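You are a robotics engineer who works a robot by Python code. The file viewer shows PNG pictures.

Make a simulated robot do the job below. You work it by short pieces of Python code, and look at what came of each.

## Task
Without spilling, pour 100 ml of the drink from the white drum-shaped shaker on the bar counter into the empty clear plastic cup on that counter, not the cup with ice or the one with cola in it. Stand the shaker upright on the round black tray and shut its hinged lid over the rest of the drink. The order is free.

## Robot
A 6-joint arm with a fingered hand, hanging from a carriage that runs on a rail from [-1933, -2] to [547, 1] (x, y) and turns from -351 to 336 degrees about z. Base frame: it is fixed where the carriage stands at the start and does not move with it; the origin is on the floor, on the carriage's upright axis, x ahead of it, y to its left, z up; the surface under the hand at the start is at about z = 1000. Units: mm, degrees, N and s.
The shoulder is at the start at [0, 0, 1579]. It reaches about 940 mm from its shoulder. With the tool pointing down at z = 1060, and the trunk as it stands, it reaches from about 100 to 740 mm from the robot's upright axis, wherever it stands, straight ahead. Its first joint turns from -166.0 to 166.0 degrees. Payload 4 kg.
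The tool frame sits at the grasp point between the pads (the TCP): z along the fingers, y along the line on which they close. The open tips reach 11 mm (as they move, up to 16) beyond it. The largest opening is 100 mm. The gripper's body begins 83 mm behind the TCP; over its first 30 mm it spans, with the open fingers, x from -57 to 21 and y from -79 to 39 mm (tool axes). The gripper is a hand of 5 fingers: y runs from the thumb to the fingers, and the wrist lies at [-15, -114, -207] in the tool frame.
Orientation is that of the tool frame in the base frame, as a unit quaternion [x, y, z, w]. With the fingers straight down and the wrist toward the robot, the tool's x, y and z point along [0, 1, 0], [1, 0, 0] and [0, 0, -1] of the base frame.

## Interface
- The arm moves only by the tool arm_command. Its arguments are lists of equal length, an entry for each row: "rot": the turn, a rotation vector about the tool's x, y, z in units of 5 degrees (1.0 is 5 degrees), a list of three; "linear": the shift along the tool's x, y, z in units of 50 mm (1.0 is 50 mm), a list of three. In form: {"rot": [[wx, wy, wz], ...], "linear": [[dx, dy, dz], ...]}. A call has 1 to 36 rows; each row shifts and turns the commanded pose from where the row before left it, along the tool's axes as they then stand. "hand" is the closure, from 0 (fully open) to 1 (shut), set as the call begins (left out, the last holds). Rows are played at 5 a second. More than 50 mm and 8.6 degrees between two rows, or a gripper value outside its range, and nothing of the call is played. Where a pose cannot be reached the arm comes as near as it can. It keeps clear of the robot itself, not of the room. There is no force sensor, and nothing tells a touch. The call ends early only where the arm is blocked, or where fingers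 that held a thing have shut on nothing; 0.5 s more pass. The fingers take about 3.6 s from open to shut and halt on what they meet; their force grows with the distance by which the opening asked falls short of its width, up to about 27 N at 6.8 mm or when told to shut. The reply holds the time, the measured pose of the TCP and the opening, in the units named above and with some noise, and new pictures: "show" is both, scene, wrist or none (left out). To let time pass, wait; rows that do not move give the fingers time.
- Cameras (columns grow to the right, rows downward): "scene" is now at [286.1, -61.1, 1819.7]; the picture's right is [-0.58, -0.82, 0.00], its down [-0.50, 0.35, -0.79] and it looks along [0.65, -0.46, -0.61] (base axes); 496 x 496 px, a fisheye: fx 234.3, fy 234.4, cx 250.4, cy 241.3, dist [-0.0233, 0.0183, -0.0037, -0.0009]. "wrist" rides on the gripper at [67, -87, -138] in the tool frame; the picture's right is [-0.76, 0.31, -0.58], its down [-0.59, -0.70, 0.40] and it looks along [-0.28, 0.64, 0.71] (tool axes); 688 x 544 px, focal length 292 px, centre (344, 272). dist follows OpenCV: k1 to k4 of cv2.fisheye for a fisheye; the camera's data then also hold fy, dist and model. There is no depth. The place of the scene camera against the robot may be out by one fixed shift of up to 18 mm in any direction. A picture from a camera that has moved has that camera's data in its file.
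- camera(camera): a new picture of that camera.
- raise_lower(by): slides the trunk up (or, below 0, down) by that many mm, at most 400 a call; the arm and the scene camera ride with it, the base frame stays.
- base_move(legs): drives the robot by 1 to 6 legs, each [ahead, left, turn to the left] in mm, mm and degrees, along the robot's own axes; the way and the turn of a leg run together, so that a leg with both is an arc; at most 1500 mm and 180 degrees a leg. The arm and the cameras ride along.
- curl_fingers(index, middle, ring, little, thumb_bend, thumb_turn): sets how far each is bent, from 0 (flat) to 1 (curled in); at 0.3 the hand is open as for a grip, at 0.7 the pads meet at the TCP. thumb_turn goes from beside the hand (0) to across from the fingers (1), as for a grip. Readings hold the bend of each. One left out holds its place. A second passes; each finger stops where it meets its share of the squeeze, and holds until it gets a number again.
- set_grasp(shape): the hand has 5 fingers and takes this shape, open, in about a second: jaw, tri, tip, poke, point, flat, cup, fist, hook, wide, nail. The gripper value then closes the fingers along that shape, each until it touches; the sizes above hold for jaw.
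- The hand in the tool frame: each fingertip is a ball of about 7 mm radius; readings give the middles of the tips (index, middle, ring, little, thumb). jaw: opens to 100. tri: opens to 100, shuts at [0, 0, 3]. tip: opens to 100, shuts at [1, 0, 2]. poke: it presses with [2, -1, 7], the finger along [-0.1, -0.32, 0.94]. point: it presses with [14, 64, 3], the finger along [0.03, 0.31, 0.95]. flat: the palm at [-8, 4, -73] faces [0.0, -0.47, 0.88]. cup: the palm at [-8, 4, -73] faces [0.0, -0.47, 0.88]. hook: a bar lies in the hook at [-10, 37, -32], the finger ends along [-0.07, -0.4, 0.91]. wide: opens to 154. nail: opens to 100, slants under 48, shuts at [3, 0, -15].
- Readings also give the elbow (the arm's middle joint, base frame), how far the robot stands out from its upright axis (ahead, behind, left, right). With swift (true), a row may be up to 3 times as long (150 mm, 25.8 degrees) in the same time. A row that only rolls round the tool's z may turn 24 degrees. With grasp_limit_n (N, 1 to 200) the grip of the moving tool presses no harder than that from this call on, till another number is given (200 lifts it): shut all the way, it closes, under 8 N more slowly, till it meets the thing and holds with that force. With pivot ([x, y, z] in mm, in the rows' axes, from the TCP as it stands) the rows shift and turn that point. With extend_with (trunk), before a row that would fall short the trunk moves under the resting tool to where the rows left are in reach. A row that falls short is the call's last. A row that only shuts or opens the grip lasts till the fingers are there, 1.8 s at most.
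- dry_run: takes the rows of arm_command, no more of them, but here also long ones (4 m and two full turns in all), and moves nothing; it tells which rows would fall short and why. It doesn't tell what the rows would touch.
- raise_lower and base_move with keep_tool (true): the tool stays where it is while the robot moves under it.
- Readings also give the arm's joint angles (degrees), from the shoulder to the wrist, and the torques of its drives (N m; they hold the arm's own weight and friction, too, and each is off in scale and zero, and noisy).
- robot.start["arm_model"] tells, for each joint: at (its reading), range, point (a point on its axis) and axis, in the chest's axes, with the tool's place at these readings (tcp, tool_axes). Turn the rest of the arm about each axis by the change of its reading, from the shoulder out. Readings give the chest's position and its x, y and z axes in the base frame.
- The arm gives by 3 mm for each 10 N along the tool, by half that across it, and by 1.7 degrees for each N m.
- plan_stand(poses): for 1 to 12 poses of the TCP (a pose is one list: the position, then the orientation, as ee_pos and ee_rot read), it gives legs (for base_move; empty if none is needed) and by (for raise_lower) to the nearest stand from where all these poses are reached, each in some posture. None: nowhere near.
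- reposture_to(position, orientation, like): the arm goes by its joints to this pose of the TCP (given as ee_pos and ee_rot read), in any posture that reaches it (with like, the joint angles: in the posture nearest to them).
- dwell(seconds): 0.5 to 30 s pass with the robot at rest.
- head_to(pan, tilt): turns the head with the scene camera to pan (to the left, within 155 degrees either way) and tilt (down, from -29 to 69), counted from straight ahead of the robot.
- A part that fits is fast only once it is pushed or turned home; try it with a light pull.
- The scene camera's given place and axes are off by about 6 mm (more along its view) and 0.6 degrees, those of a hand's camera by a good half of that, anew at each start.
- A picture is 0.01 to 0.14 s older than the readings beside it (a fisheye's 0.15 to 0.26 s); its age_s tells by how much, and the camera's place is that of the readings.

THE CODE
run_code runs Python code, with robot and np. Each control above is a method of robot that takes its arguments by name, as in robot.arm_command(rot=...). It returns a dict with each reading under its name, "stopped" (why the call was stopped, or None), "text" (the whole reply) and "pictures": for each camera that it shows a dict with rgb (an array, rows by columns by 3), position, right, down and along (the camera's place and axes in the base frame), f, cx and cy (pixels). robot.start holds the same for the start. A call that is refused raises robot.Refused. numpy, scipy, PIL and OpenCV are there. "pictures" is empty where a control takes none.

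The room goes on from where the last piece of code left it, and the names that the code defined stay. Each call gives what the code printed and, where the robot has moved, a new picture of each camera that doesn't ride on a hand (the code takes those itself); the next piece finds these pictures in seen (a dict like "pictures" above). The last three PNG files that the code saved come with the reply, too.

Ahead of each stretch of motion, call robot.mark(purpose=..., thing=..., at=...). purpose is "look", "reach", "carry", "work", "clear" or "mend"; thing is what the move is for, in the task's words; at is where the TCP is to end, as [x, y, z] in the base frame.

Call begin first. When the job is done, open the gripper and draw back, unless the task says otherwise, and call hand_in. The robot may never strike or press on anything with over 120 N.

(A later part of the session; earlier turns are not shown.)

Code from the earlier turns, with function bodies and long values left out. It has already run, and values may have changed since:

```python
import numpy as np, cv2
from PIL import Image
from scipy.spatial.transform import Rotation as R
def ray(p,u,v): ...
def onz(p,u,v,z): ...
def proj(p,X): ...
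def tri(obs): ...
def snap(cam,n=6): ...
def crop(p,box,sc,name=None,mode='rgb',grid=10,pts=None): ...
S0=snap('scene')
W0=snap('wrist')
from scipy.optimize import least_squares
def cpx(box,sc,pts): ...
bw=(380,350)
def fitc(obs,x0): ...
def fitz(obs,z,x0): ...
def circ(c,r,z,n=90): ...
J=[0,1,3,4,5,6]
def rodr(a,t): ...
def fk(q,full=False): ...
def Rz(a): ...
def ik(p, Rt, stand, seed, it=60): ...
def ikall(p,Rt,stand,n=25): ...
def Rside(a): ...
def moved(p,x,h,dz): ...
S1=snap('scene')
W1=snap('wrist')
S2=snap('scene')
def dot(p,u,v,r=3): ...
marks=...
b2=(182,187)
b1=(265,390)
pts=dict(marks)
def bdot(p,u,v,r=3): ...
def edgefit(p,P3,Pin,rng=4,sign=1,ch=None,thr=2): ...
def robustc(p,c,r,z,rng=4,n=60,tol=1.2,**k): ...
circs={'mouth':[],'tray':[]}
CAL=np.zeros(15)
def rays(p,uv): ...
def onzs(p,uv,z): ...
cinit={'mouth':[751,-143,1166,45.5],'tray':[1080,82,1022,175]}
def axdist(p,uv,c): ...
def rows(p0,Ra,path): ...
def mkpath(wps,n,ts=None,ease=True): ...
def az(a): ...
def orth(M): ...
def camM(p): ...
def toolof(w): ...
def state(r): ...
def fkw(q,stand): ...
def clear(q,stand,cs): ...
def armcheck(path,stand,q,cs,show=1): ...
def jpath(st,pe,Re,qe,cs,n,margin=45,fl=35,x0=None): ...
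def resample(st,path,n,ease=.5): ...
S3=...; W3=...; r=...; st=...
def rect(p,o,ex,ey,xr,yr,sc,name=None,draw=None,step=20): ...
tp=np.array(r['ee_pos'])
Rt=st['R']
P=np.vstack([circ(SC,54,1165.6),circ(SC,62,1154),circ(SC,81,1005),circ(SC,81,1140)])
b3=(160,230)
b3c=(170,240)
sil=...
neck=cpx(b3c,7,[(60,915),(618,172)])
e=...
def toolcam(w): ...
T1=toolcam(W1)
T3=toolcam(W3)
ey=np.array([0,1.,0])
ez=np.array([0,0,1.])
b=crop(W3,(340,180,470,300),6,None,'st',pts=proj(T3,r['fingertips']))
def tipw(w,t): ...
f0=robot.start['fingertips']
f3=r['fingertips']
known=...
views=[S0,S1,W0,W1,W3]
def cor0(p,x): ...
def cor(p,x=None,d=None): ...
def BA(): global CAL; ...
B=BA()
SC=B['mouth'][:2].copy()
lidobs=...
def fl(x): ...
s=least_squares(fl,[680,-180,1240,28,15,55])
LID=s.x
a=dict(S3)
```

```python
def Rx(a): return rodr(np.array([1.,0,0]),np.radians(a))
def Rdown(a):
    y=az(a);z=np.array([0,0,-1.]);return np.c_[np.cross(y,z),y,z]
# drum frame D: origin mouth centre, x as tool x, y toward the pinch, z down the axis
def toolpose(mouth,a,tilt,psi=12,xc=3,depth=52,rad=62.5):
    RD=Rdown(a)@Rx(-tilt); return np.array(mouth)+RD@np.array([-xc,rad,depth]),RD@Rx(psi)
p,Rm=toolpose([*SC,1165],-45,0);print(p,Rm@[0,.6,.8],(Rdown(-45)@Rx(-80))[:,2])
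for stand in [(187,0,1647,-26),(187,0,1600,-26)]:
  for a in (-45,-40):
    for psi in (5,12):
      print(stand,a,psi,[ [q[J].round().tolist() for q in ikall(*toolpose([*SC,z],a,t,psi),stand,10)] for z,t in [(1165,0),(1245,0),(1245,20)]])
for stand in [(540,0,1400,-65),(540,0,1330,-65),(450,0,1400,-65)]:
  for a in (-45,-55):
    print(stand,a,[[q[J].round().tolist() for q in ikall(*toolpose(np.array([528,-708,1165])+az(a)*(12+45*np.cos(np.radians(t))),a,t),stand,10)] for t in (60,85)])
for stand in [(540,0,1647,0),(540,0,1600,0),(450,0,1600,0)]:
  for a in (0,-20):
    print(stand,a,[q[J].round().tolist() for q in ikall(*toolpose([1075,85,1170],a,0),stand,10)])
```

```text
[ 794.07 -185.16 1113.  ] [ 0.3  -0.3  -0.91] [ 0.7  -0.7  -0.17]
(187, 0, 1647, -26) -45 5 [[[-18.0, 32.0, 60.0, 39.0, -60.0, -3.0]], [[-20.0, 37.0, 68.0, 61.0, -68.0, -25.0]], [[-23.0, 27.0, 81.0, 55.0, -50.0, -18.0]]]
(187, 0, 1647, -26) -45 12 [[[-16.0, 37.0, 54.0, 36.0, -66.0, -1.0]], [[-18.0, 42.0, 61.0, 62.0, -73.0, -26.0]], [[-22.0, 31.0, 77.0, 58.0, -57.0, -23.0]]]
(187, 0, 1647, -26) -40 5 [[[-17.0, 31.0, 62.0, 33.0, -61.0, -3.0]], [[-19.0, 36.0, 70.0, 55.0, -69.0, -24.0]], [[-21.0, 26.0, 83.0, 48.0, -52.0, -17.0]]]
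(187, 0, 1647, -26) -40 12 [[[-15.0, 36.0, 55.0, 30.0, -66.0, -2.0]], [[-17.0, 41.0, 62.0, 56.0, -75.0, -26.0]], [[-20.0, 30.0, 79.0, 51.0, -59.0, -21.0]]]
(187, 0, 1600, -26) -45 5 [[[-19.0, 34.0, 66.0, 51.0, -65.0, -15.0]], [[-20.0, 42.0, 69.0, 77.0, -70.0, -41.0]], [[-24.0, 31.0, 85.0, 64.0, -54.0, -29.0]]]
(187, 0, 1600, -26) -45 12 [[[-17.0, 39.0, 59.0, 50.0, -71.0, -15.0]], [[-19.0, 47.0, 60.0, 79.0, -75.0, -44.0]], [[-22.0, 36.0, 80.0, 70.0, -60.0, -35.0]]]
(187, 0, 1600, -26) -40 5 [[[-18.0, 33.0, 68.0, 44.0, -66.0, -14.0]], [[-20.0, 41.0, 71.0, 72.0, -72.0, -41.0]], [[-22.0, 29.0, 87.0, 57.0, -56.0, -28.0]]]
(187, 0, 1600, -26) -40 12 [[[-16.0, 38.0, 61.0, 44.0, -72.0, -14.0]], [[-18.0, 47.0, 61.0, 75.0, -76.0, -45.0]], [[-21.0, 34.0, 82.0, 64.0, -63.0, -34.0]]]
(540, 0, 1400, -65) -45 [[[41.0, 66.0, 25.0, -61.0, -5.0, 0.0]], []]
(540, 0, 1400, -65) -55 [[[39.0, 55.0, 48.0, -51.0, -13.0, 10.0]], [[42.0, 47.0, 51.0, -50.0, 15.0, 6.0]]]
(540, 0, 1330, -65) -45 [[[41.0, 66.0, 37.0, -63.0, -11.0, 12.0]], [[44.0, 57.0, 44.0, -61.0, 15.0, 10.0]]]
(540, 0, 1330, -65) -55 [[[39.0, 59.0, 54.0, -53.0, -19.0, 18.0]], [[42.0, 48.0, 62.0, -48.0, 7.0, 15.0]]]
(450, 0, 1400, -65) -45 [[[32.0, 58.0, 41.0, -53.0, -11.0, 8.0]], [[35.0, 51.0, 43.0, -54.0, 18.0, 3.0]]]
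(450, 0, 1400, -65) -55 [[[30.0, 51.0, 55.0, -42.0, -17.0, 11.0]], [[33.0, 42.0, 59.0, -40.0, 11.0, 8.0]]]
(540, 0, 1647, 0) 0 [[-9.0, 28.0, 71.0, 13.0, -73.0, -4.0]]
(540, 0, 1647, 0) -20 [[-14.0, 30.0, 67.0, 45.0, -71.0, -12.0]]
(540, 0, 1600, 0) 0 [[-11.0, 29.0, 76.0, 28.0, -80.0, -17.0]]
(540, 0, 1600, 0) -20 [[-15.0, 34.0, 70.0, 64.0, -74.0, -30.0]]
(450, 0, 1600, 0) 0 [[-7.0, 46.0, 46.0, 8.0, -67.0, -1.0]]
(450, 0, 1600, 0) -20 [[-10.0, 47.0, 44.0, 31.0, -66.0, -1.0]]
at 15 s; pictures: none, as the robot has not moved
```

```python
def seg(a,b,n): return list(np.linspace(a,b,n))
prof=seg((-92,-8),(-45,-75),5)+seg((-64,11),(-60,-30),2)+seg((-35,11),(-20,-50),3)+seg((35,11),(64,11),2)+seg((92,-10),(85,-62),3)+seg((60,-75),(-30,-135),5)+seg((30,-58),(-65,-100),5)+[(-90,-125),(-115,-170),(-40,-160),(-50,-185),(72,-20)]
HB=np.array([[x,y,z] for y,z in prof for x in ((-12,12) if (y<-15 and z>-76) else (-58,-30,0,24))]+[[67+a,-87+b,-138+c_] for a in(-20,20) for b in(-20,20) for c_ in(-20,20)],float)
def cyl(c,n,r_,h):
    c=np.array(c,float);n=np.array(n,float)
    def f(X):
        d=X-c;t=d@n;a=np.linalg.norm(d-t[:,None]*n,axis=1)-r_;b=abs(t)-h/2
        return np.hypot(np.maximum(a,0),np.maximum(b,0))+np.minimum(np.maximum(a,b),0)
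    return f
nl=az(29)*np.cos(np.radians(16))+[0,0,np.sin(np.radians(16))]
OBS=[cyl([*SC,1075],ez,82,150),cyl([*SC,1155],ez,60,20),cyl(LID[:3]-13*nl,nl,58,28)]
def clear(q,stand,cs):
    p,Rm,pt=fkw(q,stand)
    X=np.vstack([pt[2]+(pt[3]-pt[2])*np.linspace(0,1,5)[:,None],pt[4],pt[5],HB@Rm.T+p]); rr=np.r_[[55,48,48,48,42],45,40,np.zeros(len(HB))]
    return (X[:,2]-rr).min()-1000,min((f(X)-rr).min() for f in cs),p
s2=dict(st);s2['p']=st['p']+[0,0,170];s2['stand']=st['stand']+[0,0,170,0]
print([round(clear(st['q'],st['stand']+[0,0,d,0],OBS)[1]) for d in range(0,171,20)])
PA=-42
pa,Ra=toolpose([*SC,1165],PA,0,psi=8,depth=-32)
qe=ikall(pa,Ra,s2['stand'])[0];print(pa,qe)
path=jpath(s2,pa,Ra,qe,OBS,30,margin=30,x0=[10,0,0,30,0,0,20,0,0,0,0,0])
armcheck(path,s2['stand'],s2['q'],OBS)
```

```text
[29, 29, 17, 10, 4, -1, -7, -6, -5]
[ 796.44 -182.89 1197.  ] [-18.88  39.33   0.    66.55  62.55 -71.84 -30.05]
0 [ 644. -209. 1274.] [ 34.  -0.  96. -61.  -4.  95.] err 0.0 floor 212 obj 2
1 [ 640. -219. 1268.] [ 35.  -0.  96. -61.  -4.  94.] err 0.0 floor 210 obj 8
2 [ 635. -230. 1262.] [ 36.  -1.  96. -60.  -5.  93.] err 0.0 floor 204 obj 19
3 [ 629. -243. 1255.] [ 37.  -1.  96. -59.  -6.  91.] err 0.0 floor 197 obj 31
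4 [ 621. -259. 1246.] [ 39.  -1.  96. -58.  -7.  89.] err 0.0 floor 188 obj 46
5 [ 611. -278. 1236.] [ 40.  -2.  96. -56.  -8.  87.] err 0.0 floor 177 obj 63
6 [ 601. -299. 1223.] [ 42.  -2.  95. -54. -10.  83.] err 0.0 floor 166 obj 82
7 [ 590. -323. 1209.] [ 43.  -2.  95. -51. -12.  79.] err 0.0 floor 153 obj 102
8 [ 582. -349. 1196.] [ 43.  -1.  95. -47. -15.  74.] err 0.0 floor 142 obj 122
9 [ 580. -373. 1185.] [ 42.  -0.  94. -41. -19.  67.] err 0.0 floor 135 obj 137
10 [ 589. -394. 1179.] [ 39.   2.  93. -35. -23.  60.] err 0.0 floor 135 obj 145
11 [ 608. -407. 1180.] [ 34.   4.  93. -28. -27.  53.] err 0.0 floor 141 obj 134
12 [ 635. -413. 1185.] [ 29.   7.  92. -21. -31.  46.] err 0.0 floor 149 obj 105
13 [ 666. -411. 1193.] [ 23.  10.  91. -14. -35.  39.] err 0.0 floor 156 obj 73
14 [ 699. -401. 1202.] [ 17.  13.  89.  -7. -38.  32.] err 0.0 floor 164 obj 44
15 [ 731. -385. 1211.] [ 12.  17.  88.  -0. -42.  25.] err 0.0 floor 174 obj 34
16 [ 759. -363. 1218.] [  6.  20.  86.   7. -45.  19.] err 0.0 floor 182 obj 32
17 [ 783. -339. 1224.] [  1.  23.  85.  14. -49.  13.] err 0.0 floor 190 obj 33
18 [ 801. -313. 1227.] [ -3.  25.  83.  21. -52.   7.] err 0.0 floor 195 obj 38
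19 [ 814. -288. 1228.] [ -7.  28.  81.  27. -55.   1.] err 0.0 floor 199 obj 30
20 [ 821. -265. 1226.] [-10.  30.  79.  33. -58.  -4.] err 0.0 floor 201 obj 35
21 [ 823. -245. 1223.] [-13.  32.  77.  39. -61.  -9.] err 0.0 floor 202 obj 39
22 [ 823. -228. 1219.] [-15.  34.  75.  44. -63. -14.] err 0.0 floor 202 obj 37
23 [ 820. -215. 1215.] [-16.  35.  73.  48. -65. -17.] err 0.0 floor 201 obj 36
24 [ 816. -205. 1211.] [-17.  36.  71.  52. -67. -20.] err 0.0 floor 198 obj 35
25 [ 811. -198. 1208.] [-18.  37.  70.  55. -68. -23.] err 0.0 floor 193 obj 33
26 [ 807. -193. 1204.] [-18.  38.  69.  57. -69. -25.] err 0.0 floor 188 obj 31
27 [ 803. -189. 1202.] [-19.  38.  68.  59. -70. -27.] err 0.0 floor 184 obj 29
28 [ 800. -185. 1199.] [-19.  39.  67.  61. -71. -29.] err 0.0 floor 180 obj 27
29 [ 796. -183. 1197.] [-19.  39.  67.  63. -72. -30.] err 0.0 floor 177 obj 26
at 15 s; pictures: none, as the robot has not moved
```

```python
print(ik(st['p'],st['R'],st['stand']+[0,0,155,0],st['q']))
pa,Ra=toolpose([*SC,1165],PA,0,psi=8,depth=-27)
robot.mark(purpose='reach',thing='white drum-shaped shaker',at=pa.round().tolist())
r=robot.raise_lower(by=155,keep_tool=True);print(r['text']);st=state(r)
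qe=ikall(pa,Ra,st['stand'])[0];print(pa,qe)
path=jpath(st,pa,Ra,qe,OBS,30,margin=32,x0=[20,0,0,30,0,0,20,0,0,0,0,0])
path=resample(st,path,32,.6)
armcheck(path,st['stand'],st['q'],OBS)
rw=rows(st['p'],st['R'],path); mr=np.linalg.norm(rw['rot'],axis=1).max()*5; print(mr)
d=robot.dry_run(**rw)['text'];print(d)
```

```text
(array([ 33.16,   9.72,   0.  ,  50.81, -65.17,  13.39,  63.69]), np.float64(0.009255044790701496))
time_s: 18.0
ee_pos: [647.1, -200.1, 1108.2]
ee_rot: [0.664, 0.239, 0.666, -0.243]
opening: 153.6
shape: wide
bend: [0.1, 0.13, 0.09, 0.0, 0.0, 1.0]
fingertips: [[6.1, 83.2, -21.2], [-11.8, 84.0, -15.6], [-27.8, 85.0, -19.5], [-46.4, 75.8, -41.2], [-0.1, -85.1, -13.7]]
joint angles: [33.5, 10.1, 0.0, 50.0, -65.6, 13.5, 63.3]
joint torques: [0.66, 8.75, 1.33, 4.66, -1.59, 0.83, -0.04]
elbow: [240.6, -88.1, 1263.7]
trunk travel left (down, up): [-577.0, 23.0]
robot x, y, heading: [185.6, 1.1, -26.1]
stands out: [582.0, 98.0, 98.0, 227.0]
chest position: [188.4, -0.8, 1624.1]
chest axes: [[0.899, -0.438, 0.0002], [0.438, 0.899, -0.0001], [-0.0001, 0.0002, 1.0]]
head pan, tilt: [12.1, 60.0]
[ 796.44 -182.89 1192.  ] [-19.24  40.36   0.    66.89  66.84 -72.34 -34.2 ]
0 [ 650. -205. 1105.] [ 33.  10.  51. -64.  12.  63.] err 0.0 floor 47 obj 29
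1 [ 652. -210. 1103.] [ 33.  10.  52. -64.  12.  62.] err 0.0 floor 45 obj 31
2 [ 655. -216. 1101.] [ 33.  10.  52. -63.  11.  61.] err 0.0 floor 43 obj 34
3 [ 658. -222. 1099.] [ 33.  11.  52. -61.   9.  60.] err 0.0 floor 42 obj 35
4 [ 661. -230. 1096.] [ 33.  11.  53. -60.   8.  59.] err 0.0 floor 39 obj 35
5 [ 665. -239. 1093.] [ 33.  12.  54. -59.   6.  57.] err 0.0 floor 38 obj 35
6 [ 670. -250. 1090.] [ 32.  12.  54. -57.   4.  56.] err 0.0 floor 36 obj 37
7 [ 676. -262. 1088.] [ 32.  13.  55. -55.   2.  54.] err 0.0 floor 35 obj 40
8 [ 682. -276. 1085.] [ 31.  14.  56. -52.  -0.  52.] err 0.0 floor 34 obj 42
9 [ 690. -291. 1084.] [ 31.  15.  57. -49.  -3.  49.] err 0.0 floor 36 obj 47
10 [ 698. -308. 1084.] [ 29.  16.  58. -46.  -7.  46.] err 0.0 floor 39 obj 55
11 [ 707. -327. 1085.] [ 28.  18.  59. -42. -10.  43.] err 0.0 floor 44 obj 66
12 [ 717. -345. 1089.] [ 27.  19.  60. -38. -15.  39.] err 0.0 floor 52 obj 68
13 [ 729. -364. 1097.] [ 25.  21.  61. -33. -19.  36.] err 0.0 floor 63 obj 57
14 [ 742. -381. 1107.] [ 22.  23.  62. -28. -24.  31.] err 0.0 floor 73 obj 45
15 [ 756. -395. 1122.] [ 19.  25.  64. -22. -30.  26.] err 0.0 floor 88 obj 31
16 [ 771. -403. 1141.] [ 16.  28.  65. -15. -36.  21.] err 0.0 floor 108 obj 33
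17 [ 786. -404. 1163.] [ 12.  30.  66.  -7. -42.  15.] err 0.0 floor 132 obj 42
18 [ 801. -393. 1184.] [  7.  33.  67.   2. -49.   8.] err 0.0 floor 157 obj 57
19 [ 812. -373. 1202.] [  3.  35.  68.  11. -55.   2.] err 0.0 floor 178 obj 51
20 [ 820. -348. 1214.] [ -1.  37.  69.  19. -59.  -4.] err 0.0 floor 193 obj 55
21 [ 825. -322. 1220.] [ -4.  38.  69.  27. -63.  -9.] err 0.0 floor 203 obj 57
22 [ 826. -298. 1223.] [ -7.  39.  69.  33. -66. -14.] err 0.0 floor 208 obj 41
23 [ 826. -275. 1223.] [-10.  40.  69.  39. -68. -17.] err 0.0 floor 210 obj 35
24 [ 824. -256. 1221.] [-12.  40.  69.  45. -69. -21.] err 0.0 floor 209 obj 38
25 [ 821. -239. 1218.] [-13.  41.  68.  49. -70. -24.] err 0.0 floor 204 obj 44
26 [ 818. -225. 1214.] [-15.  41.  68.  53. -71. -26.] err 0.0 floor 198 obj 41
27 [ 814. -213. 1209.] [-16.  41.  68.  57. -72. -28.] err 0.0 floor 192 obj 36
28 [ 809. -203. 1205.] [-17.  41.  68.  60. -72. -30.] err 0.0 floor 187 obj 32
29 [ 805. -196. 1201.] [-18.  41.  67.  62. -72. -32.] err 0.0 floor 182 obj 28
30 [ 801. -189. 1196.] [-19.  40.  67.  65. -72. -33.] err 0.0 floor 177 obj 25
31 [ 796. -183. 1192.] [-19.  40.  67.  67. -72. -34.] err 0.0 floor 172 obj 21
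6.581992254933926
every row is in reach
fingertips at the last pose, as now bent (base frame): [[863.0, -236.0, 1202.0], [852.0, -249.0, 1197.0], [842.0, -263.0, 1201.0], [825.0, -273.0, 1224.0], [735.0, -129.0, 1218.0]]
at 18 s; pictures: scene
```

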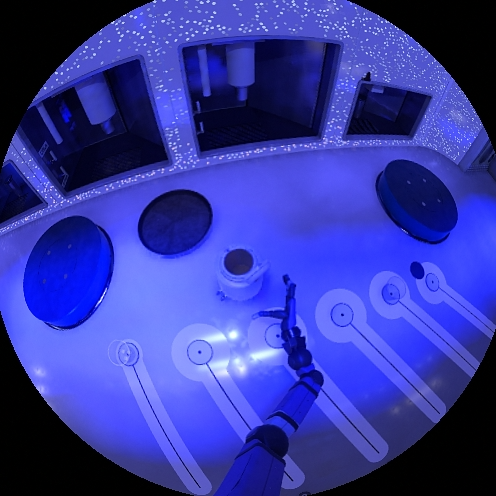

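```python
S4=snap('scene');S4['head']=st['stand'][3]
r=robot.arm_command(**rw,hand=0.55); print(r['text']); st=state(r); print(st['p'],pa,np.degrees(R.from_matrix(st['R'].T@Ra).as_rotvec()))
S5=snap('scene');S5['head']=st['stand'][3];W5=snap('wrist')
def gam(im,g=.65): return (255*(im/255.)**g).astype(np.uint8)
crop(S5,(150,170,310,330),7,'a.png','st')
P=np.vstack([circ(SC,45.3,1165),circ(SC,54,1165),circ(SC,80,1145)])
Image.fromarray(gam(crop(W5,(0,0,688,544),2,None,'st',grid=50,pts=proj(cor(W5),P)))).save('b.png')
```

```text
time_s: 24.8
ee_pos: [795.4, -183.0, 1192.2]
ee_rot: [0.91, 0.408, -0.027, -0.063]
opening: 67.8
shape: wide
bend: [0.42, 0.42, 0.42, 0.42, 0.43, 0.99]
fingertips: [[7.0, 41.9, 4.2], [-10.4, 42.9, 4.4], [-27.0, 42.4, -0.5], [-42.6, 41.1, -14.4], [0.0, -42.6, 3.0]]
joint angles: [-18.9, 40.2, 0.0, 67.2, 66.2, -72.4, -33.9]
joint torques: [0.95, 16.42, 0.67, 6.68, -0.51, 0.32, 0.06]
elbow: [452.7, -33.0, 1364.7]
joints allow a turn about the tool's z of: [40.0, -10.0]
trunk travel left (down, up): [-577.0, 23.0]
robot x, y, heading: [185.7, 1.1, -26.1]
stands out: [695.0, 96.0, 224.0, 94.0]
chest position: [188.5, -0.7, 1623.9]
chest axes: [[0.899, -0.438, 0.0002], [0.438, 0.899, 0.0001], [-0.0002, 0.0, 1.0]]
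head pan, tilt: [12.1, 60.0]
[ 795.2  -182.98 1191.28] [ 796.44 -182.89 1192.  ] [0.14 0.05 0.16]
at 25 s; pictures: scene, a.png, b.png
```

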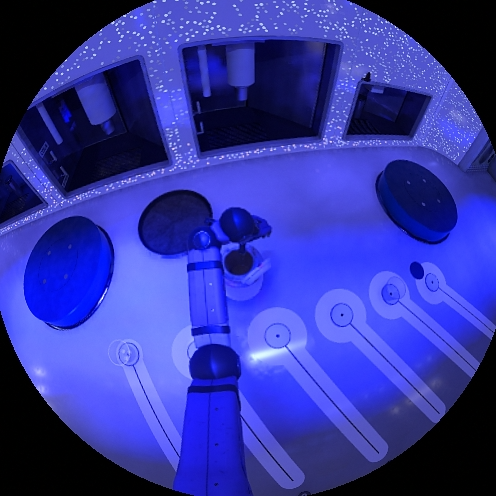

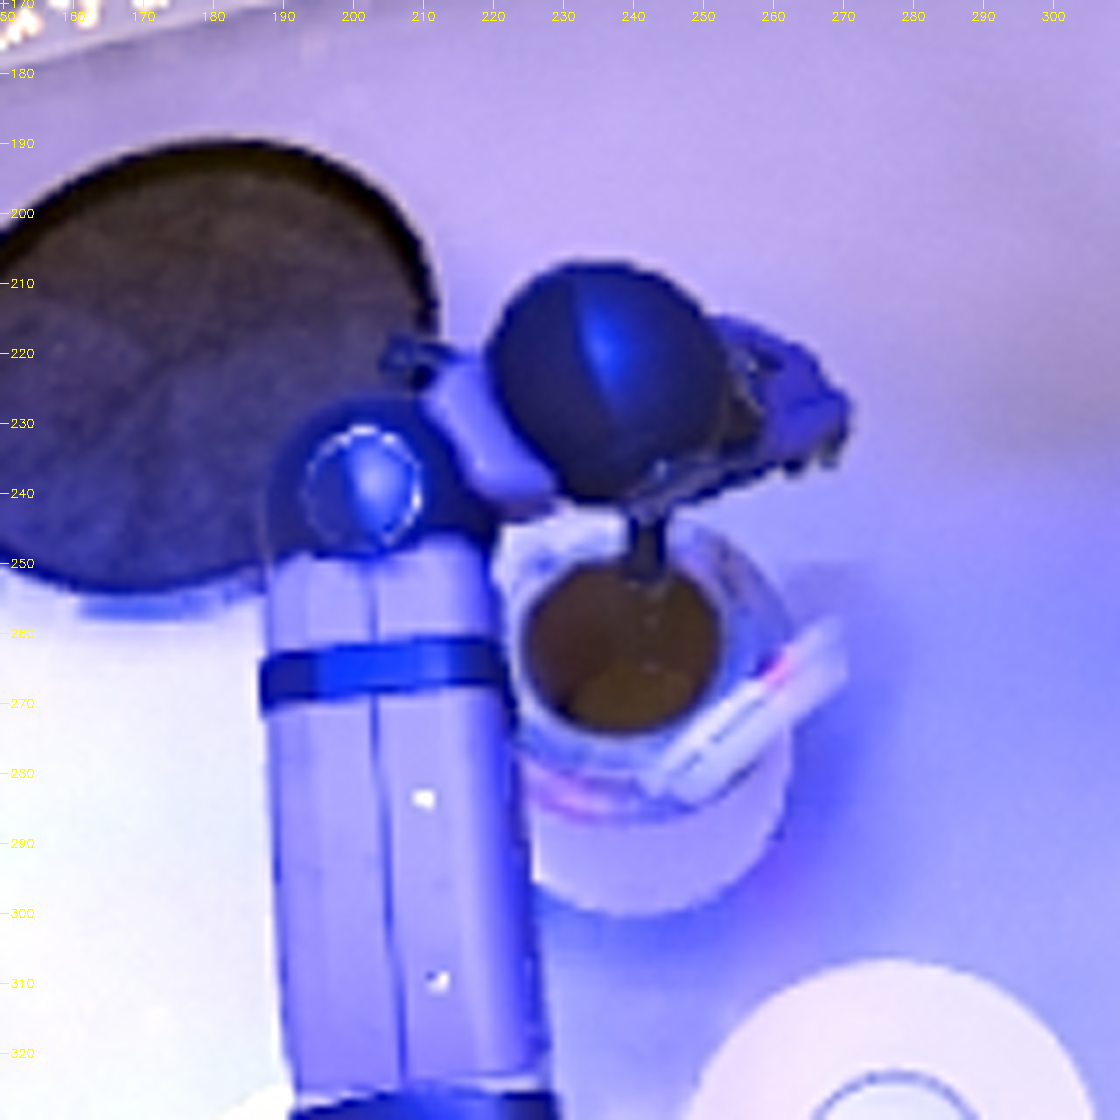

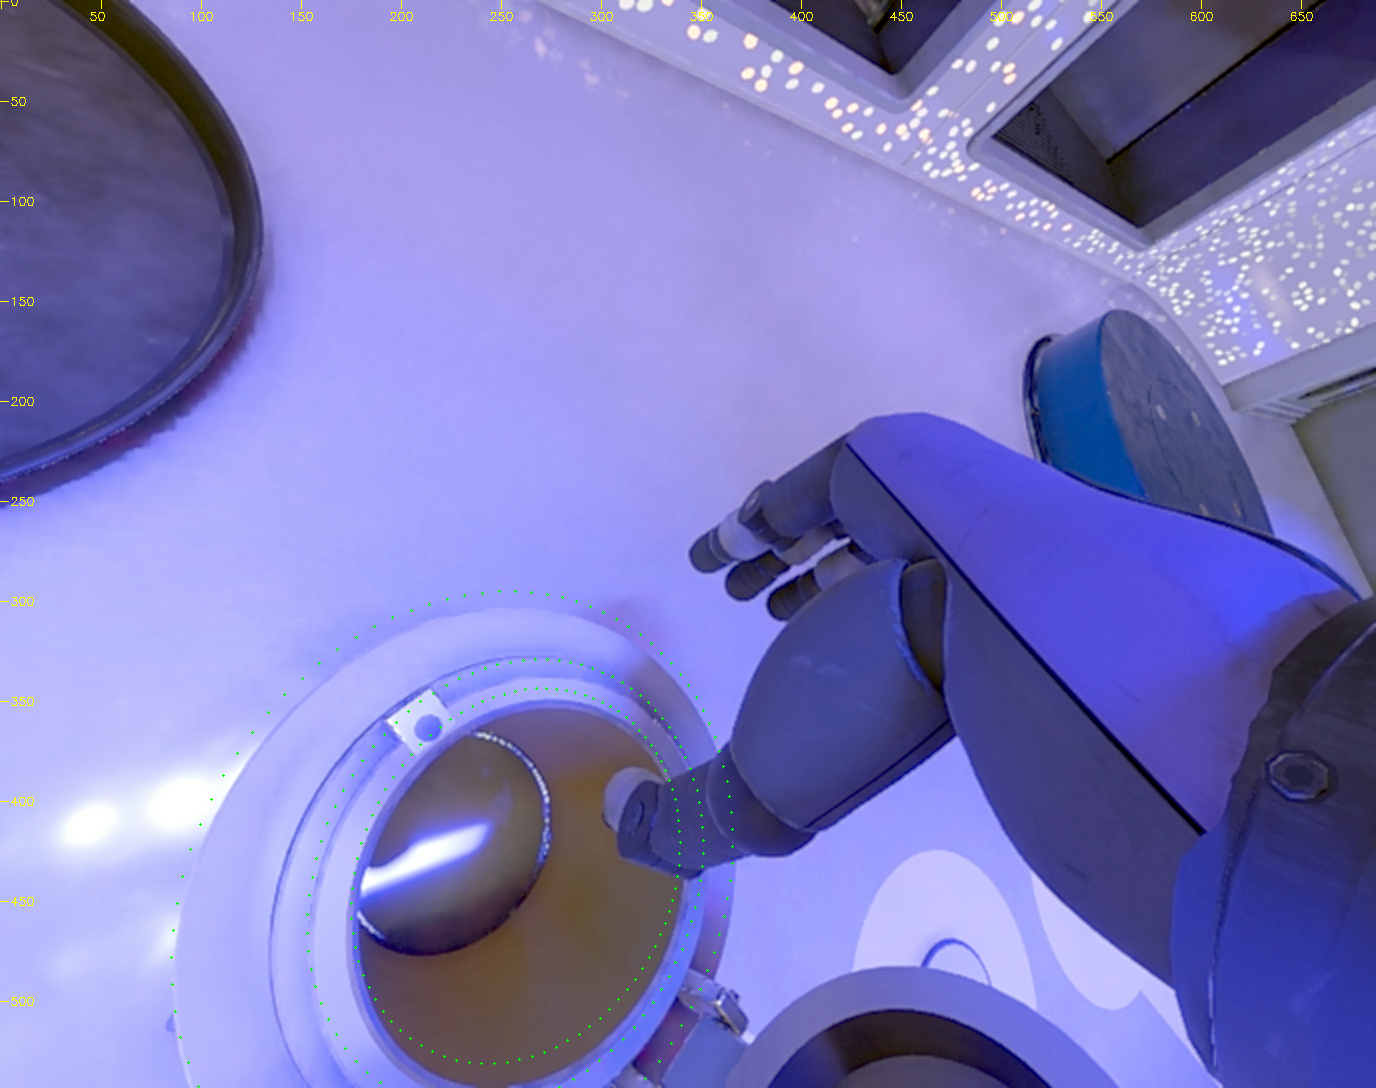

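```python
w=cor(W5)
mm=cpx((0,0),2,[(351,920),(365,835),(410,765),(480,716),(550,701),(620,716),(668,765),(688,890),(668,960),(620,1035),(560,1075),(430,1070),(375,1010)])
for z in (1160,1165,1170): print(z,fitz([(w,mm)],z,[*SC,45])[0])
x=fitz([(w,mm)],1165,[*SC,45])[0]
e5,x=robustc(w,x[:2],x[2],1165,rng=4,tol=.5,thr=4,n=90);print(len(e5),x)
lq=cpx((0,0),2,[(475,731),(515,745),(543,782),(552,825),(542,875),(510,918),(465,947),(420,955),(380,943),(359,920)])
for z in (1030,1040,1050,1060): print('liq',z,fitz([(w,lq)],z,[*SC,45])[0])
sh=cpx((0,0),2,[(174,970),(195,870),(260,745),(360,650),(500,607),(620,635),(700,715),(733,860),(190,1060)])
print('shoulder',fitz([(w,sh)],1145,[*SC,80]))
print('latch',onz(w,213.5,363.5,1164))
circs['mouth'].append((W5,e5));views+= [W5,S4]
for k,(u,v) in dict(m1=(199.3,351.8),m2=(277.5,335.5),m3=(342.3,314.7)).items(): pts[k]=pts[k]+[dot(S4,u,v,2)]
for k in ('qa','qb','qc','qd'): print(k,proj(w,B[k]))
pts['qa'].append(bdot(W5,580,205.5,6));pts['qb'].append(bdot(W5,597,208,5))
known+=[(W5,353,278,tipw(W5,r['fingertips'][0]),1.5),(W5,371,291,tipw(W5,r['fingertips'][1]),1.5)]
B=BA();print({k:B[k] for k in('mouth','tray','m4')})
w=cor(W5)
for z in (1030,1040,1050,1060): print('liq',z,fitz([(w,lq)],z,[*SC,45])[0])
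def toolcam(w):
    q=cor0(w,CAL);p,Rm=toolof(w);q['position']=Rm.T@(q['position']-p)
    for k in('right','down','along'):q[k]=Rm.T@q[k]
    return q
T5=toolcam(W5)
def onx(T,u,v,x):
    d=ray(T,u,v);return T['position']+d*(x-T['position'][0])/d[0]
print('IP',[onx(T5,u,v,9.5) for u,v in [(316,443),(311,427),(318.5,407.5)]])
print('PIP',[onx(T5,u,v,18) for u,v in [(408,201),(380.5,241),(374.5,252)]])
rect(T5,np.array([3.,0,0]),ey,ez,(-90,90),(-110,30),6,'a.png',[(t[1],t[2],7) for t in r['fingertips']],step=10)
Image.fromarray(gam(crop(W5,(130,300,400,544),5,None,'st',grid=20),.8)).save('b.png')
```

```text
1160 [ 746.31 -141.55   48.28]
1165 [ 747.52 -140.05   46.95]
1170 [ 748.74 -138.54   45.62]
47 [ 747.78 -139.15   46.37]
liq 1030 [ 743.49 -141.94   46.02]
liq 1040 [ 745.   -140.18   44.54]
liq 1050 [ 746.51 -138.42   43.06]
liq 1060 [ 748.02 -136.65   41.59]
shoulder (array([ 748.02, -138.63,   79.06]), array([ 0.5, -0.2, -0.1,  0.7, -0.3, -0.5,  0.3,  0.1, -0.5]))
latch [ 792.49 -114.65 1164.  ]
qa [[577.08 204.71]]
qb [[598.4  208.71]]
qc [[615.62 252.8 ]]
qd [[600.54 254.64]]
cost 80.14738500258085 CAL [-0.68 -0.4   0.07  3.23 -4.41  5.91  0.02 -0.35 -0.12 -0.8  -1.57 -2.01 -0.45  2.75 -0.19] z 1003.9000713462409 R 81.30509860526354
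[ 0.33 -0.19  0.05 -0.01  0.    0.03]
[-0.48  0.24 -0.18  0.01  0.04  0.02]
[ 0.36 -0.28  0.37 -0.07  0.02 -0.09]
[-0.74  2.04  0.53  0.19  0.09  0.37]
[-2.13 -2.26 -0.81 -0.    0.09 -0.07]
[ 1.78 -0.87 -2.2   0.01 -0.06 -0.01]
[ 0.15  0.04 -0.24  0.01 -0.01  0.01]
{'mouth': array([ 751.17, -138.51, 1166.18,   45.41]), 'tray': array([1084.88,   92.48, 1011.02,  178.64]), 'm4': array([ 523.22, -709.71, 1003.88])}
liq 1030 [ 746.49 -142.05   45.66]
liq 1040 [ 747.99 -140.28   44.18]
liq 1050 [ 749.5  -138.52   42.7 ]
liq 1060 [ 751.   -136.76   41.23]
IP [array([  9.5 , -65.8 , -30.68]), array([  9.5 , -59.97, -22.32]), array([  9.5 , -52.09, -22.58])]
PIP [array([ 18.  ,  62.29, -55.45]), array([ 18.  ,  37.04, -40.08]), array([ 18.  ,  29.13, -37.83])]
at 25 s; pictures: a.png, b.png
```

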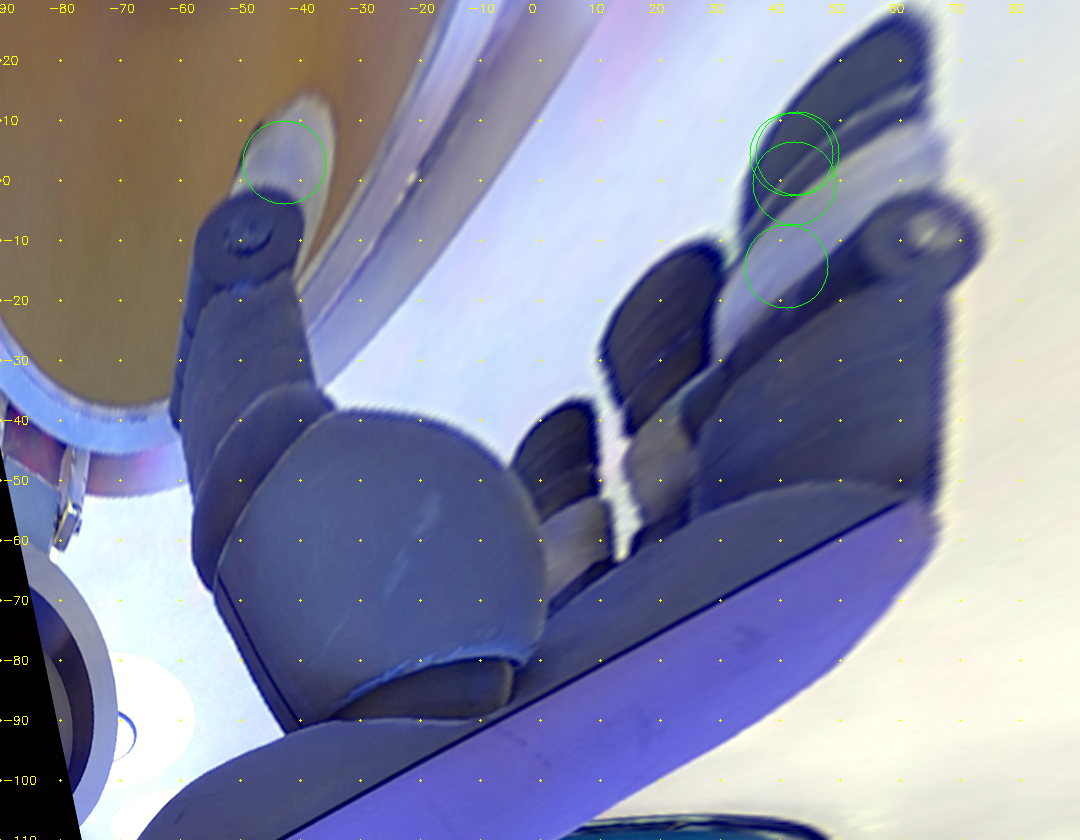

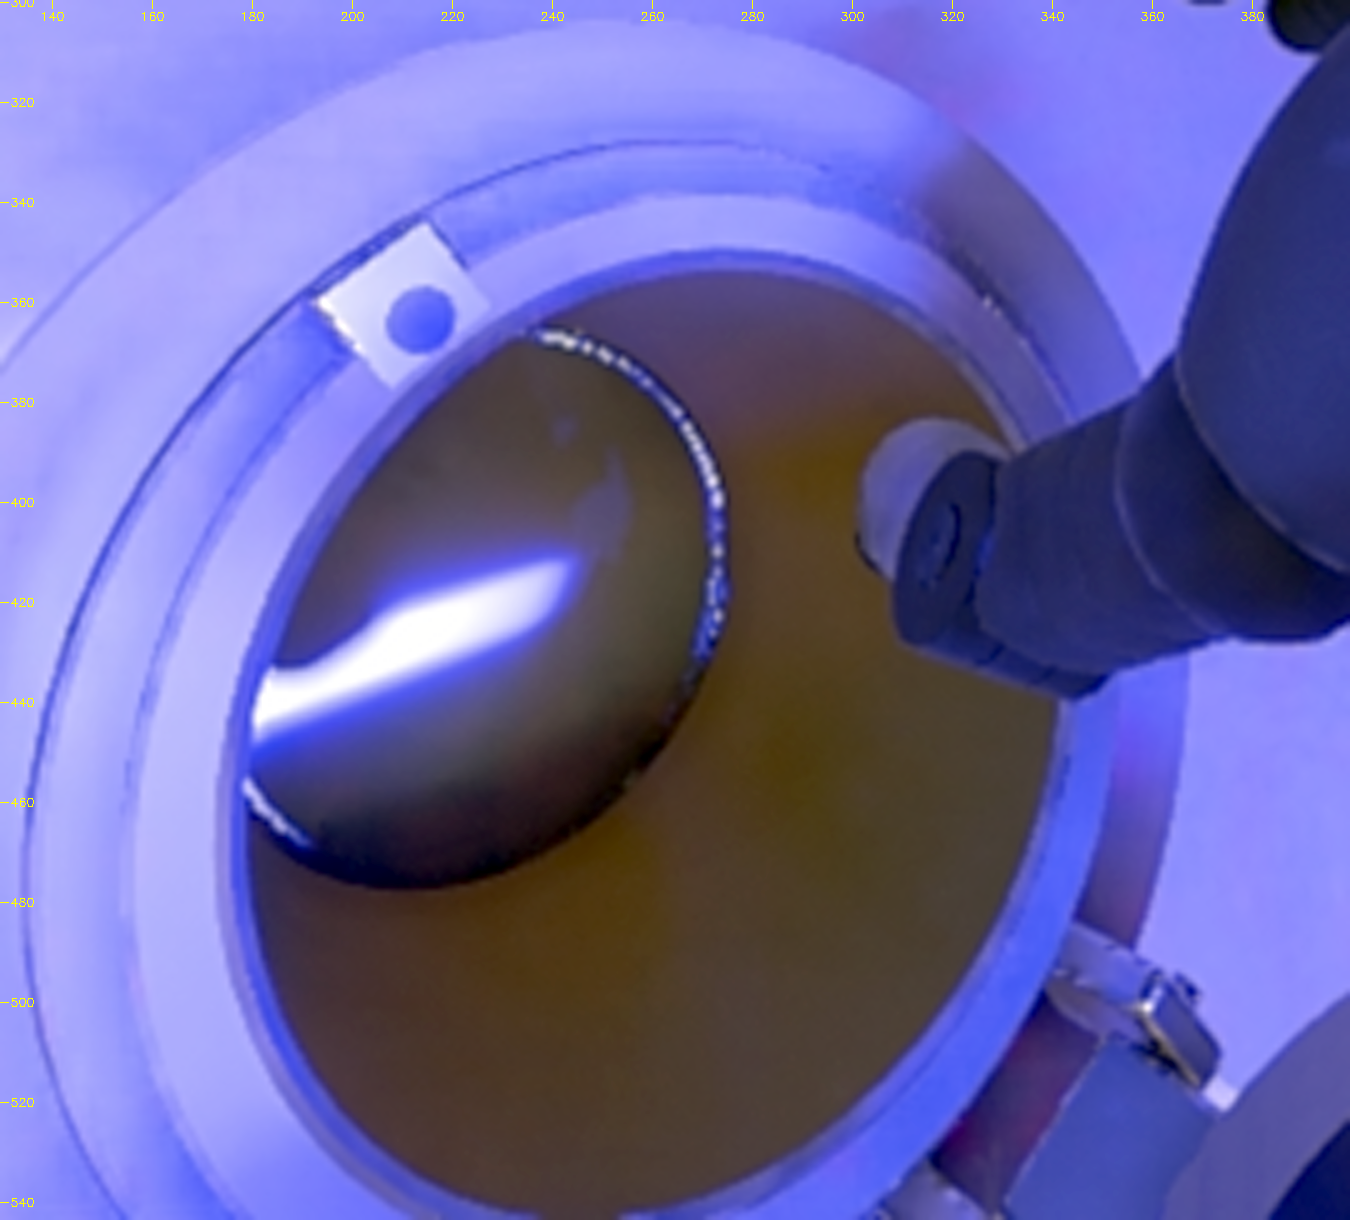

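```python
MC=np.array([748.5,-138.7,1167.])
def go(path,**k):
    global r,st
    rw=rows(st['p'],st['R'],path); d=robot.dry_run(**rw)['text']
    if not d.startswith('every'): print('DRY',d); return False
    r=robot.arm_command(**rw,**k); st=state(r)
    print('stopped',r['stopped'],'pos',st['p'],'err',st['p']-path[-1][0],np.degrees(R.from_matrix(st['R'].T@path[-1][1]).as_rotvec()),'q',st['q'][J],'tau',r['joint torques'],'open',r['opening']); return r['stopped'] is None
pg,Rg=toolpose(MC,PA,0,psi=12,depth=54)
robot.mark(purpose='reach',thing='white drum-shaped shaker',at=pg.round().tolist())
ok=go(mkpath([(st['p'],st['R']),(pg,Rg)],9))
W6=snap('wrist',3)
def drum(m,RD=None):
    P=np.vstack([circ((0,0),45.5,0),circ((0,0),54,0),circ((0,0),80,21)])
    return P@(Rdown(PA) if RD is None else RD).T+m
Image.fromarray(gam(crop(W6,(0,0,688,544),2,None,'st',grid=50,pts=proj(cor(W6),drum(MC))))).save('a.png')
if ok and np.linalg.norm(st['p']-pg)<3:
    r=robot.arm_command(rot=[[0,0,0]]*2,linear=[[0,0,0]]*2,hand=1); print(r['text']); st=state(r)
    W7=snap('wrist',3)
    Image.fromarray(gam(crop(W7,(0,0,688,544),2,None,'st',grid=50,pts=proj(cor(W7),drum(MC))))).save('b.png')
```

```text
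stopped None pos [ 792.6  -184.52 1113.25] err [-0.34 -1.77  0.25] [ 0.09  0.28 -0.24] q [-15.8  36.5  58.9  40.2 -69.4  -8.8] tau [1.08, 15.89, 1.31, 6.85, -0.39, 0.44, 0.09] open 67.8
time_s: 29.5
ee_pos: [793.5, -185.6, 1113.1]
ee_rot: [0.91, 0.402, -0.043, -0.093]
opening: 26.7
shape: wide
bend: [0.58, 0.6, 0.65, 0.65, 0.55, 1.0]
fingertips: [[6.3, 20.9, 5.3], [-10.8, 20.1, 4.0], [-27.4, 14.1, -0.1], [-42.2, 14.9, -10.3], [1.2, -26.9, 3.1]]
joint angles: [-15.9, 36.4, 0.0, 59.1, 40.3, -69.3, -8.9]
joint torques: [-0.35, 16.17, 0.69, 6.58, -0.35, 0.14, 0.08]
elbow: [433.6, -43.3, 1349.1]
joints allow a turn about the tool's z of: [30.0, -10.0]
trunk travel left (down, up): [-577.0, 23.0]
robot x, y, heading: [185.6, 1.1, -26.1]
stands out: [682.0, 94.0, 203.0, 94.0]
chest position: [188.3, -0.8, 1623.9]
chest axes: [[0.899, -0.438, 0.0], [0.438, 0.899, -0.0002], [0.0001, 0.0002, 1.0]]
head pan, tilt: [12.1, 60.0]
at 30 s; pictures: scene, a.png, b.png
```

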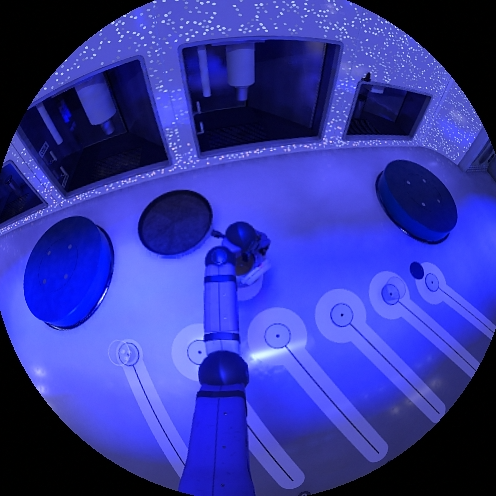

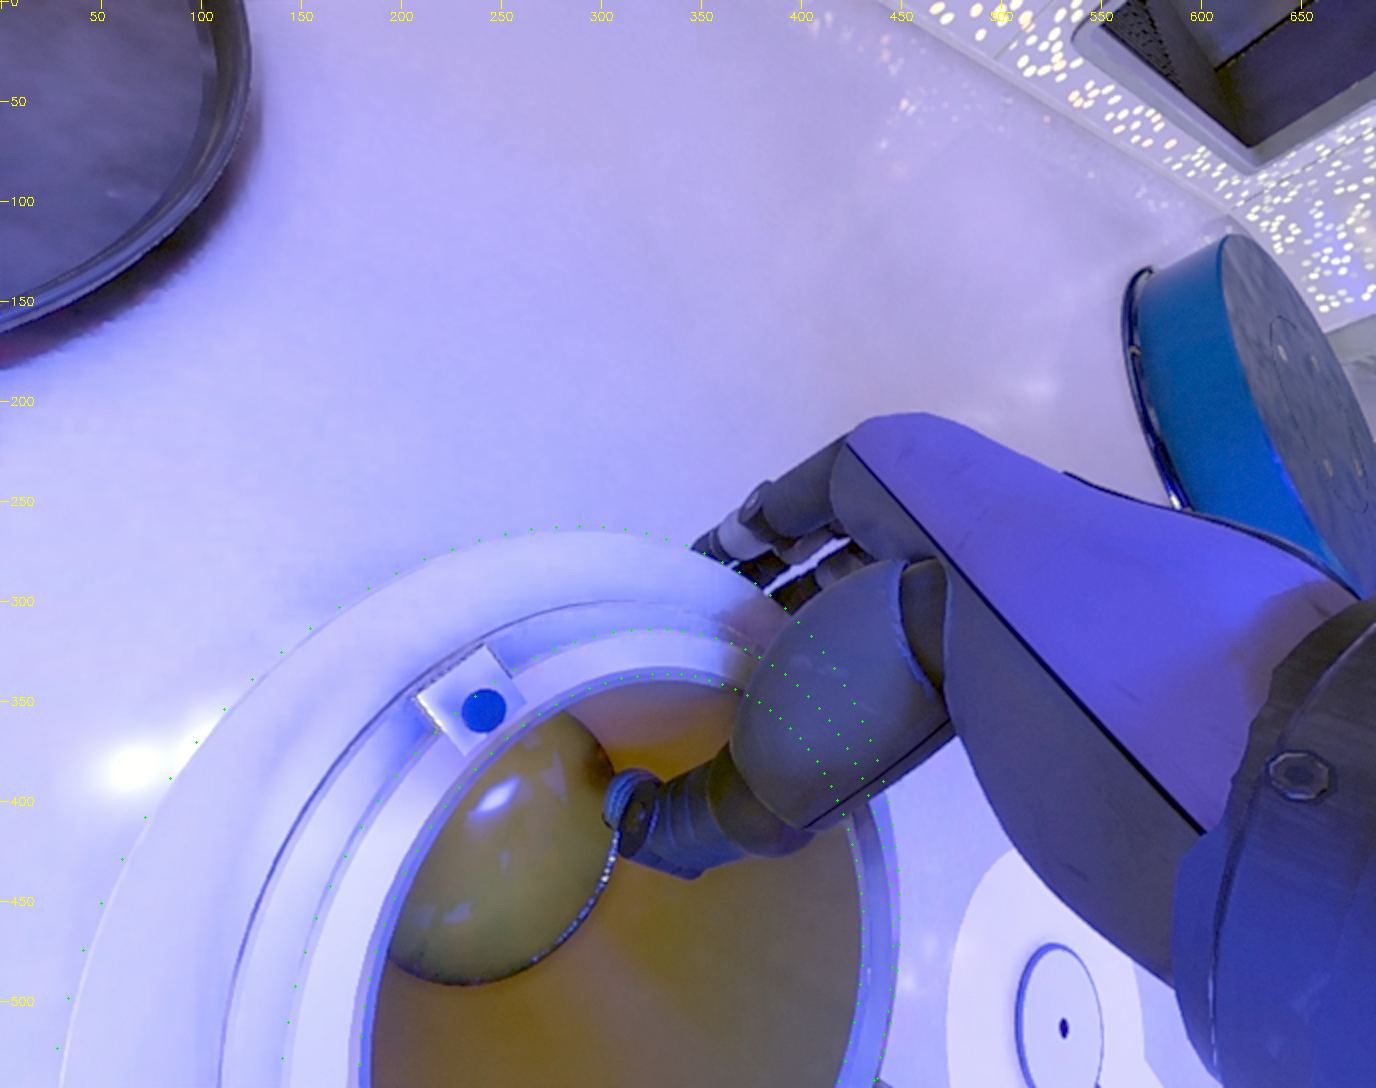

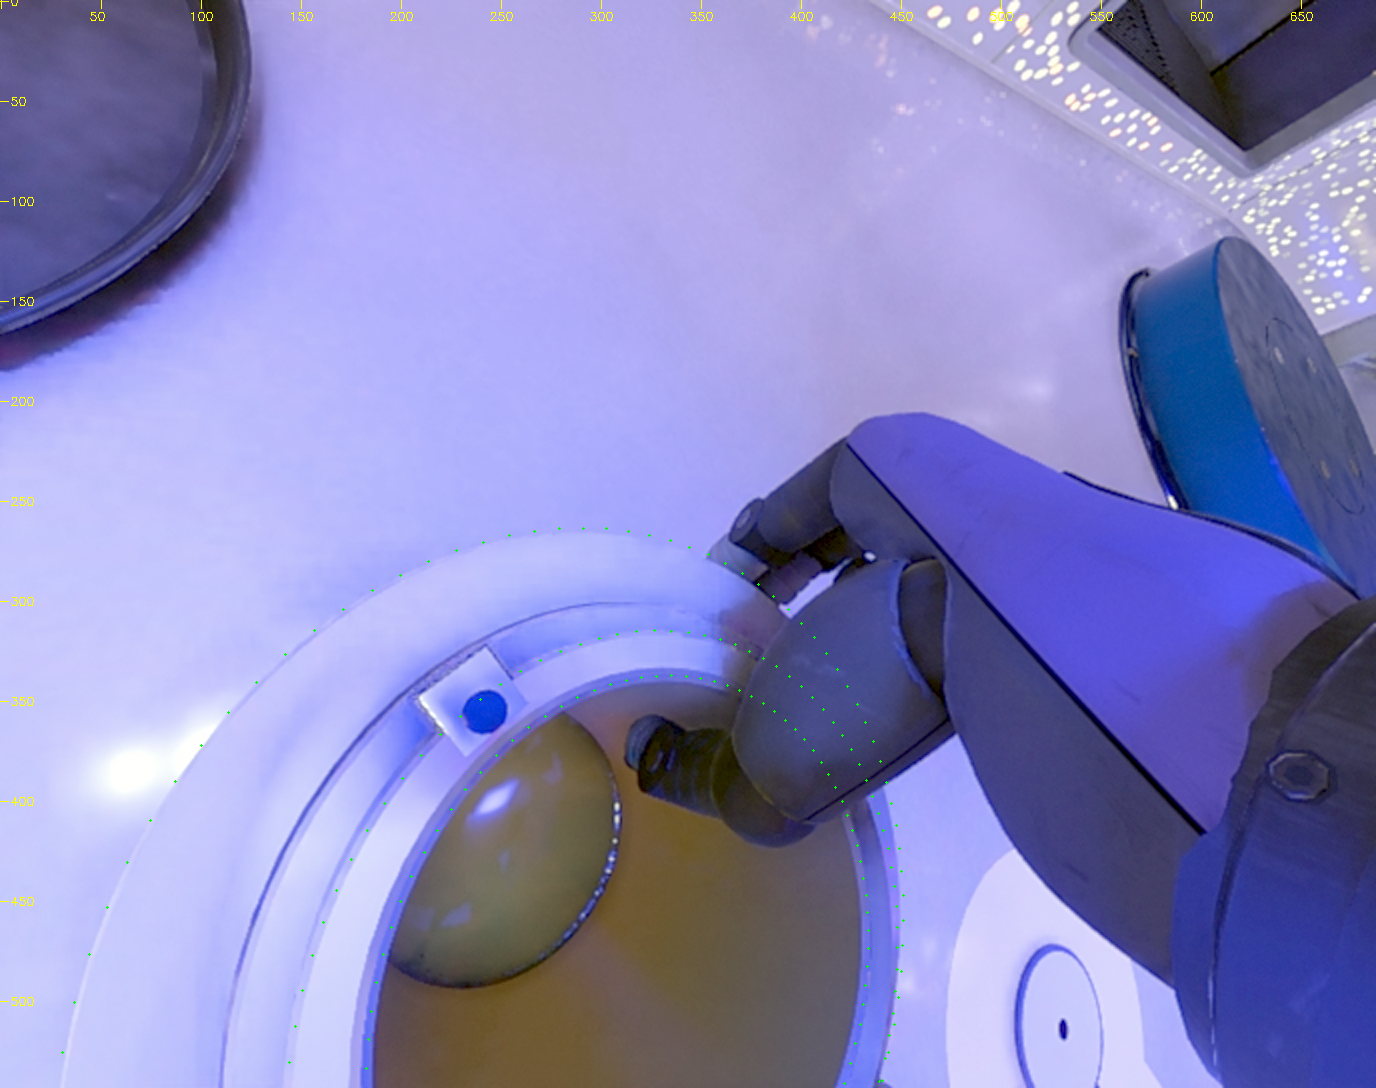

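```python
robot.mark(purpose='carry',thing='white drum-shaped shaker',at=(st['p']+[0,0,30]).round().tolist())
pg,Rg=st['p'].copy(),st['R'].copy()
ok=go([(pg,Rg)]*2+mkpath([(pg,Rg),(pg+[0,0,30],Rg)],7))
print(r['fingertips'],r['bend'])
W8=snap('wrist',3);S8=snap('scene',3);S8['head']=st['stand'][3]
Image.fromarray(gam(crop(W8,(0,0,688,544),2,None,'st',grid=50,pts=proj(cor(W7),drum(MC))))).save('a.png')
crop(S8,(180,200,300,320),8,'b.png','st');
```

```text
stopped None pos [ 794.04 -183.25 1143.99] err [0.94 0.67 1.13] [0.1  0.05 0.11] q [-17.   38.4  61.6  50.8 -72.2 -19. ] tau [0.51, 19.74, 0.38, 8.6, -0.25, 0.25, 0.16] open 22.5
[[5.0, 21.0, 4.0], [-11.2, 19.0, 3.6], [-27.0, 13.4, 0.2], [-42.2, 14.9, -10.3], [1.2, -26.9, 3.1]] [0.58, 0.6, 0.66, 0.65, 0.55, 1.0]
at 32 s; pictures: scene, a.png, b.png
```

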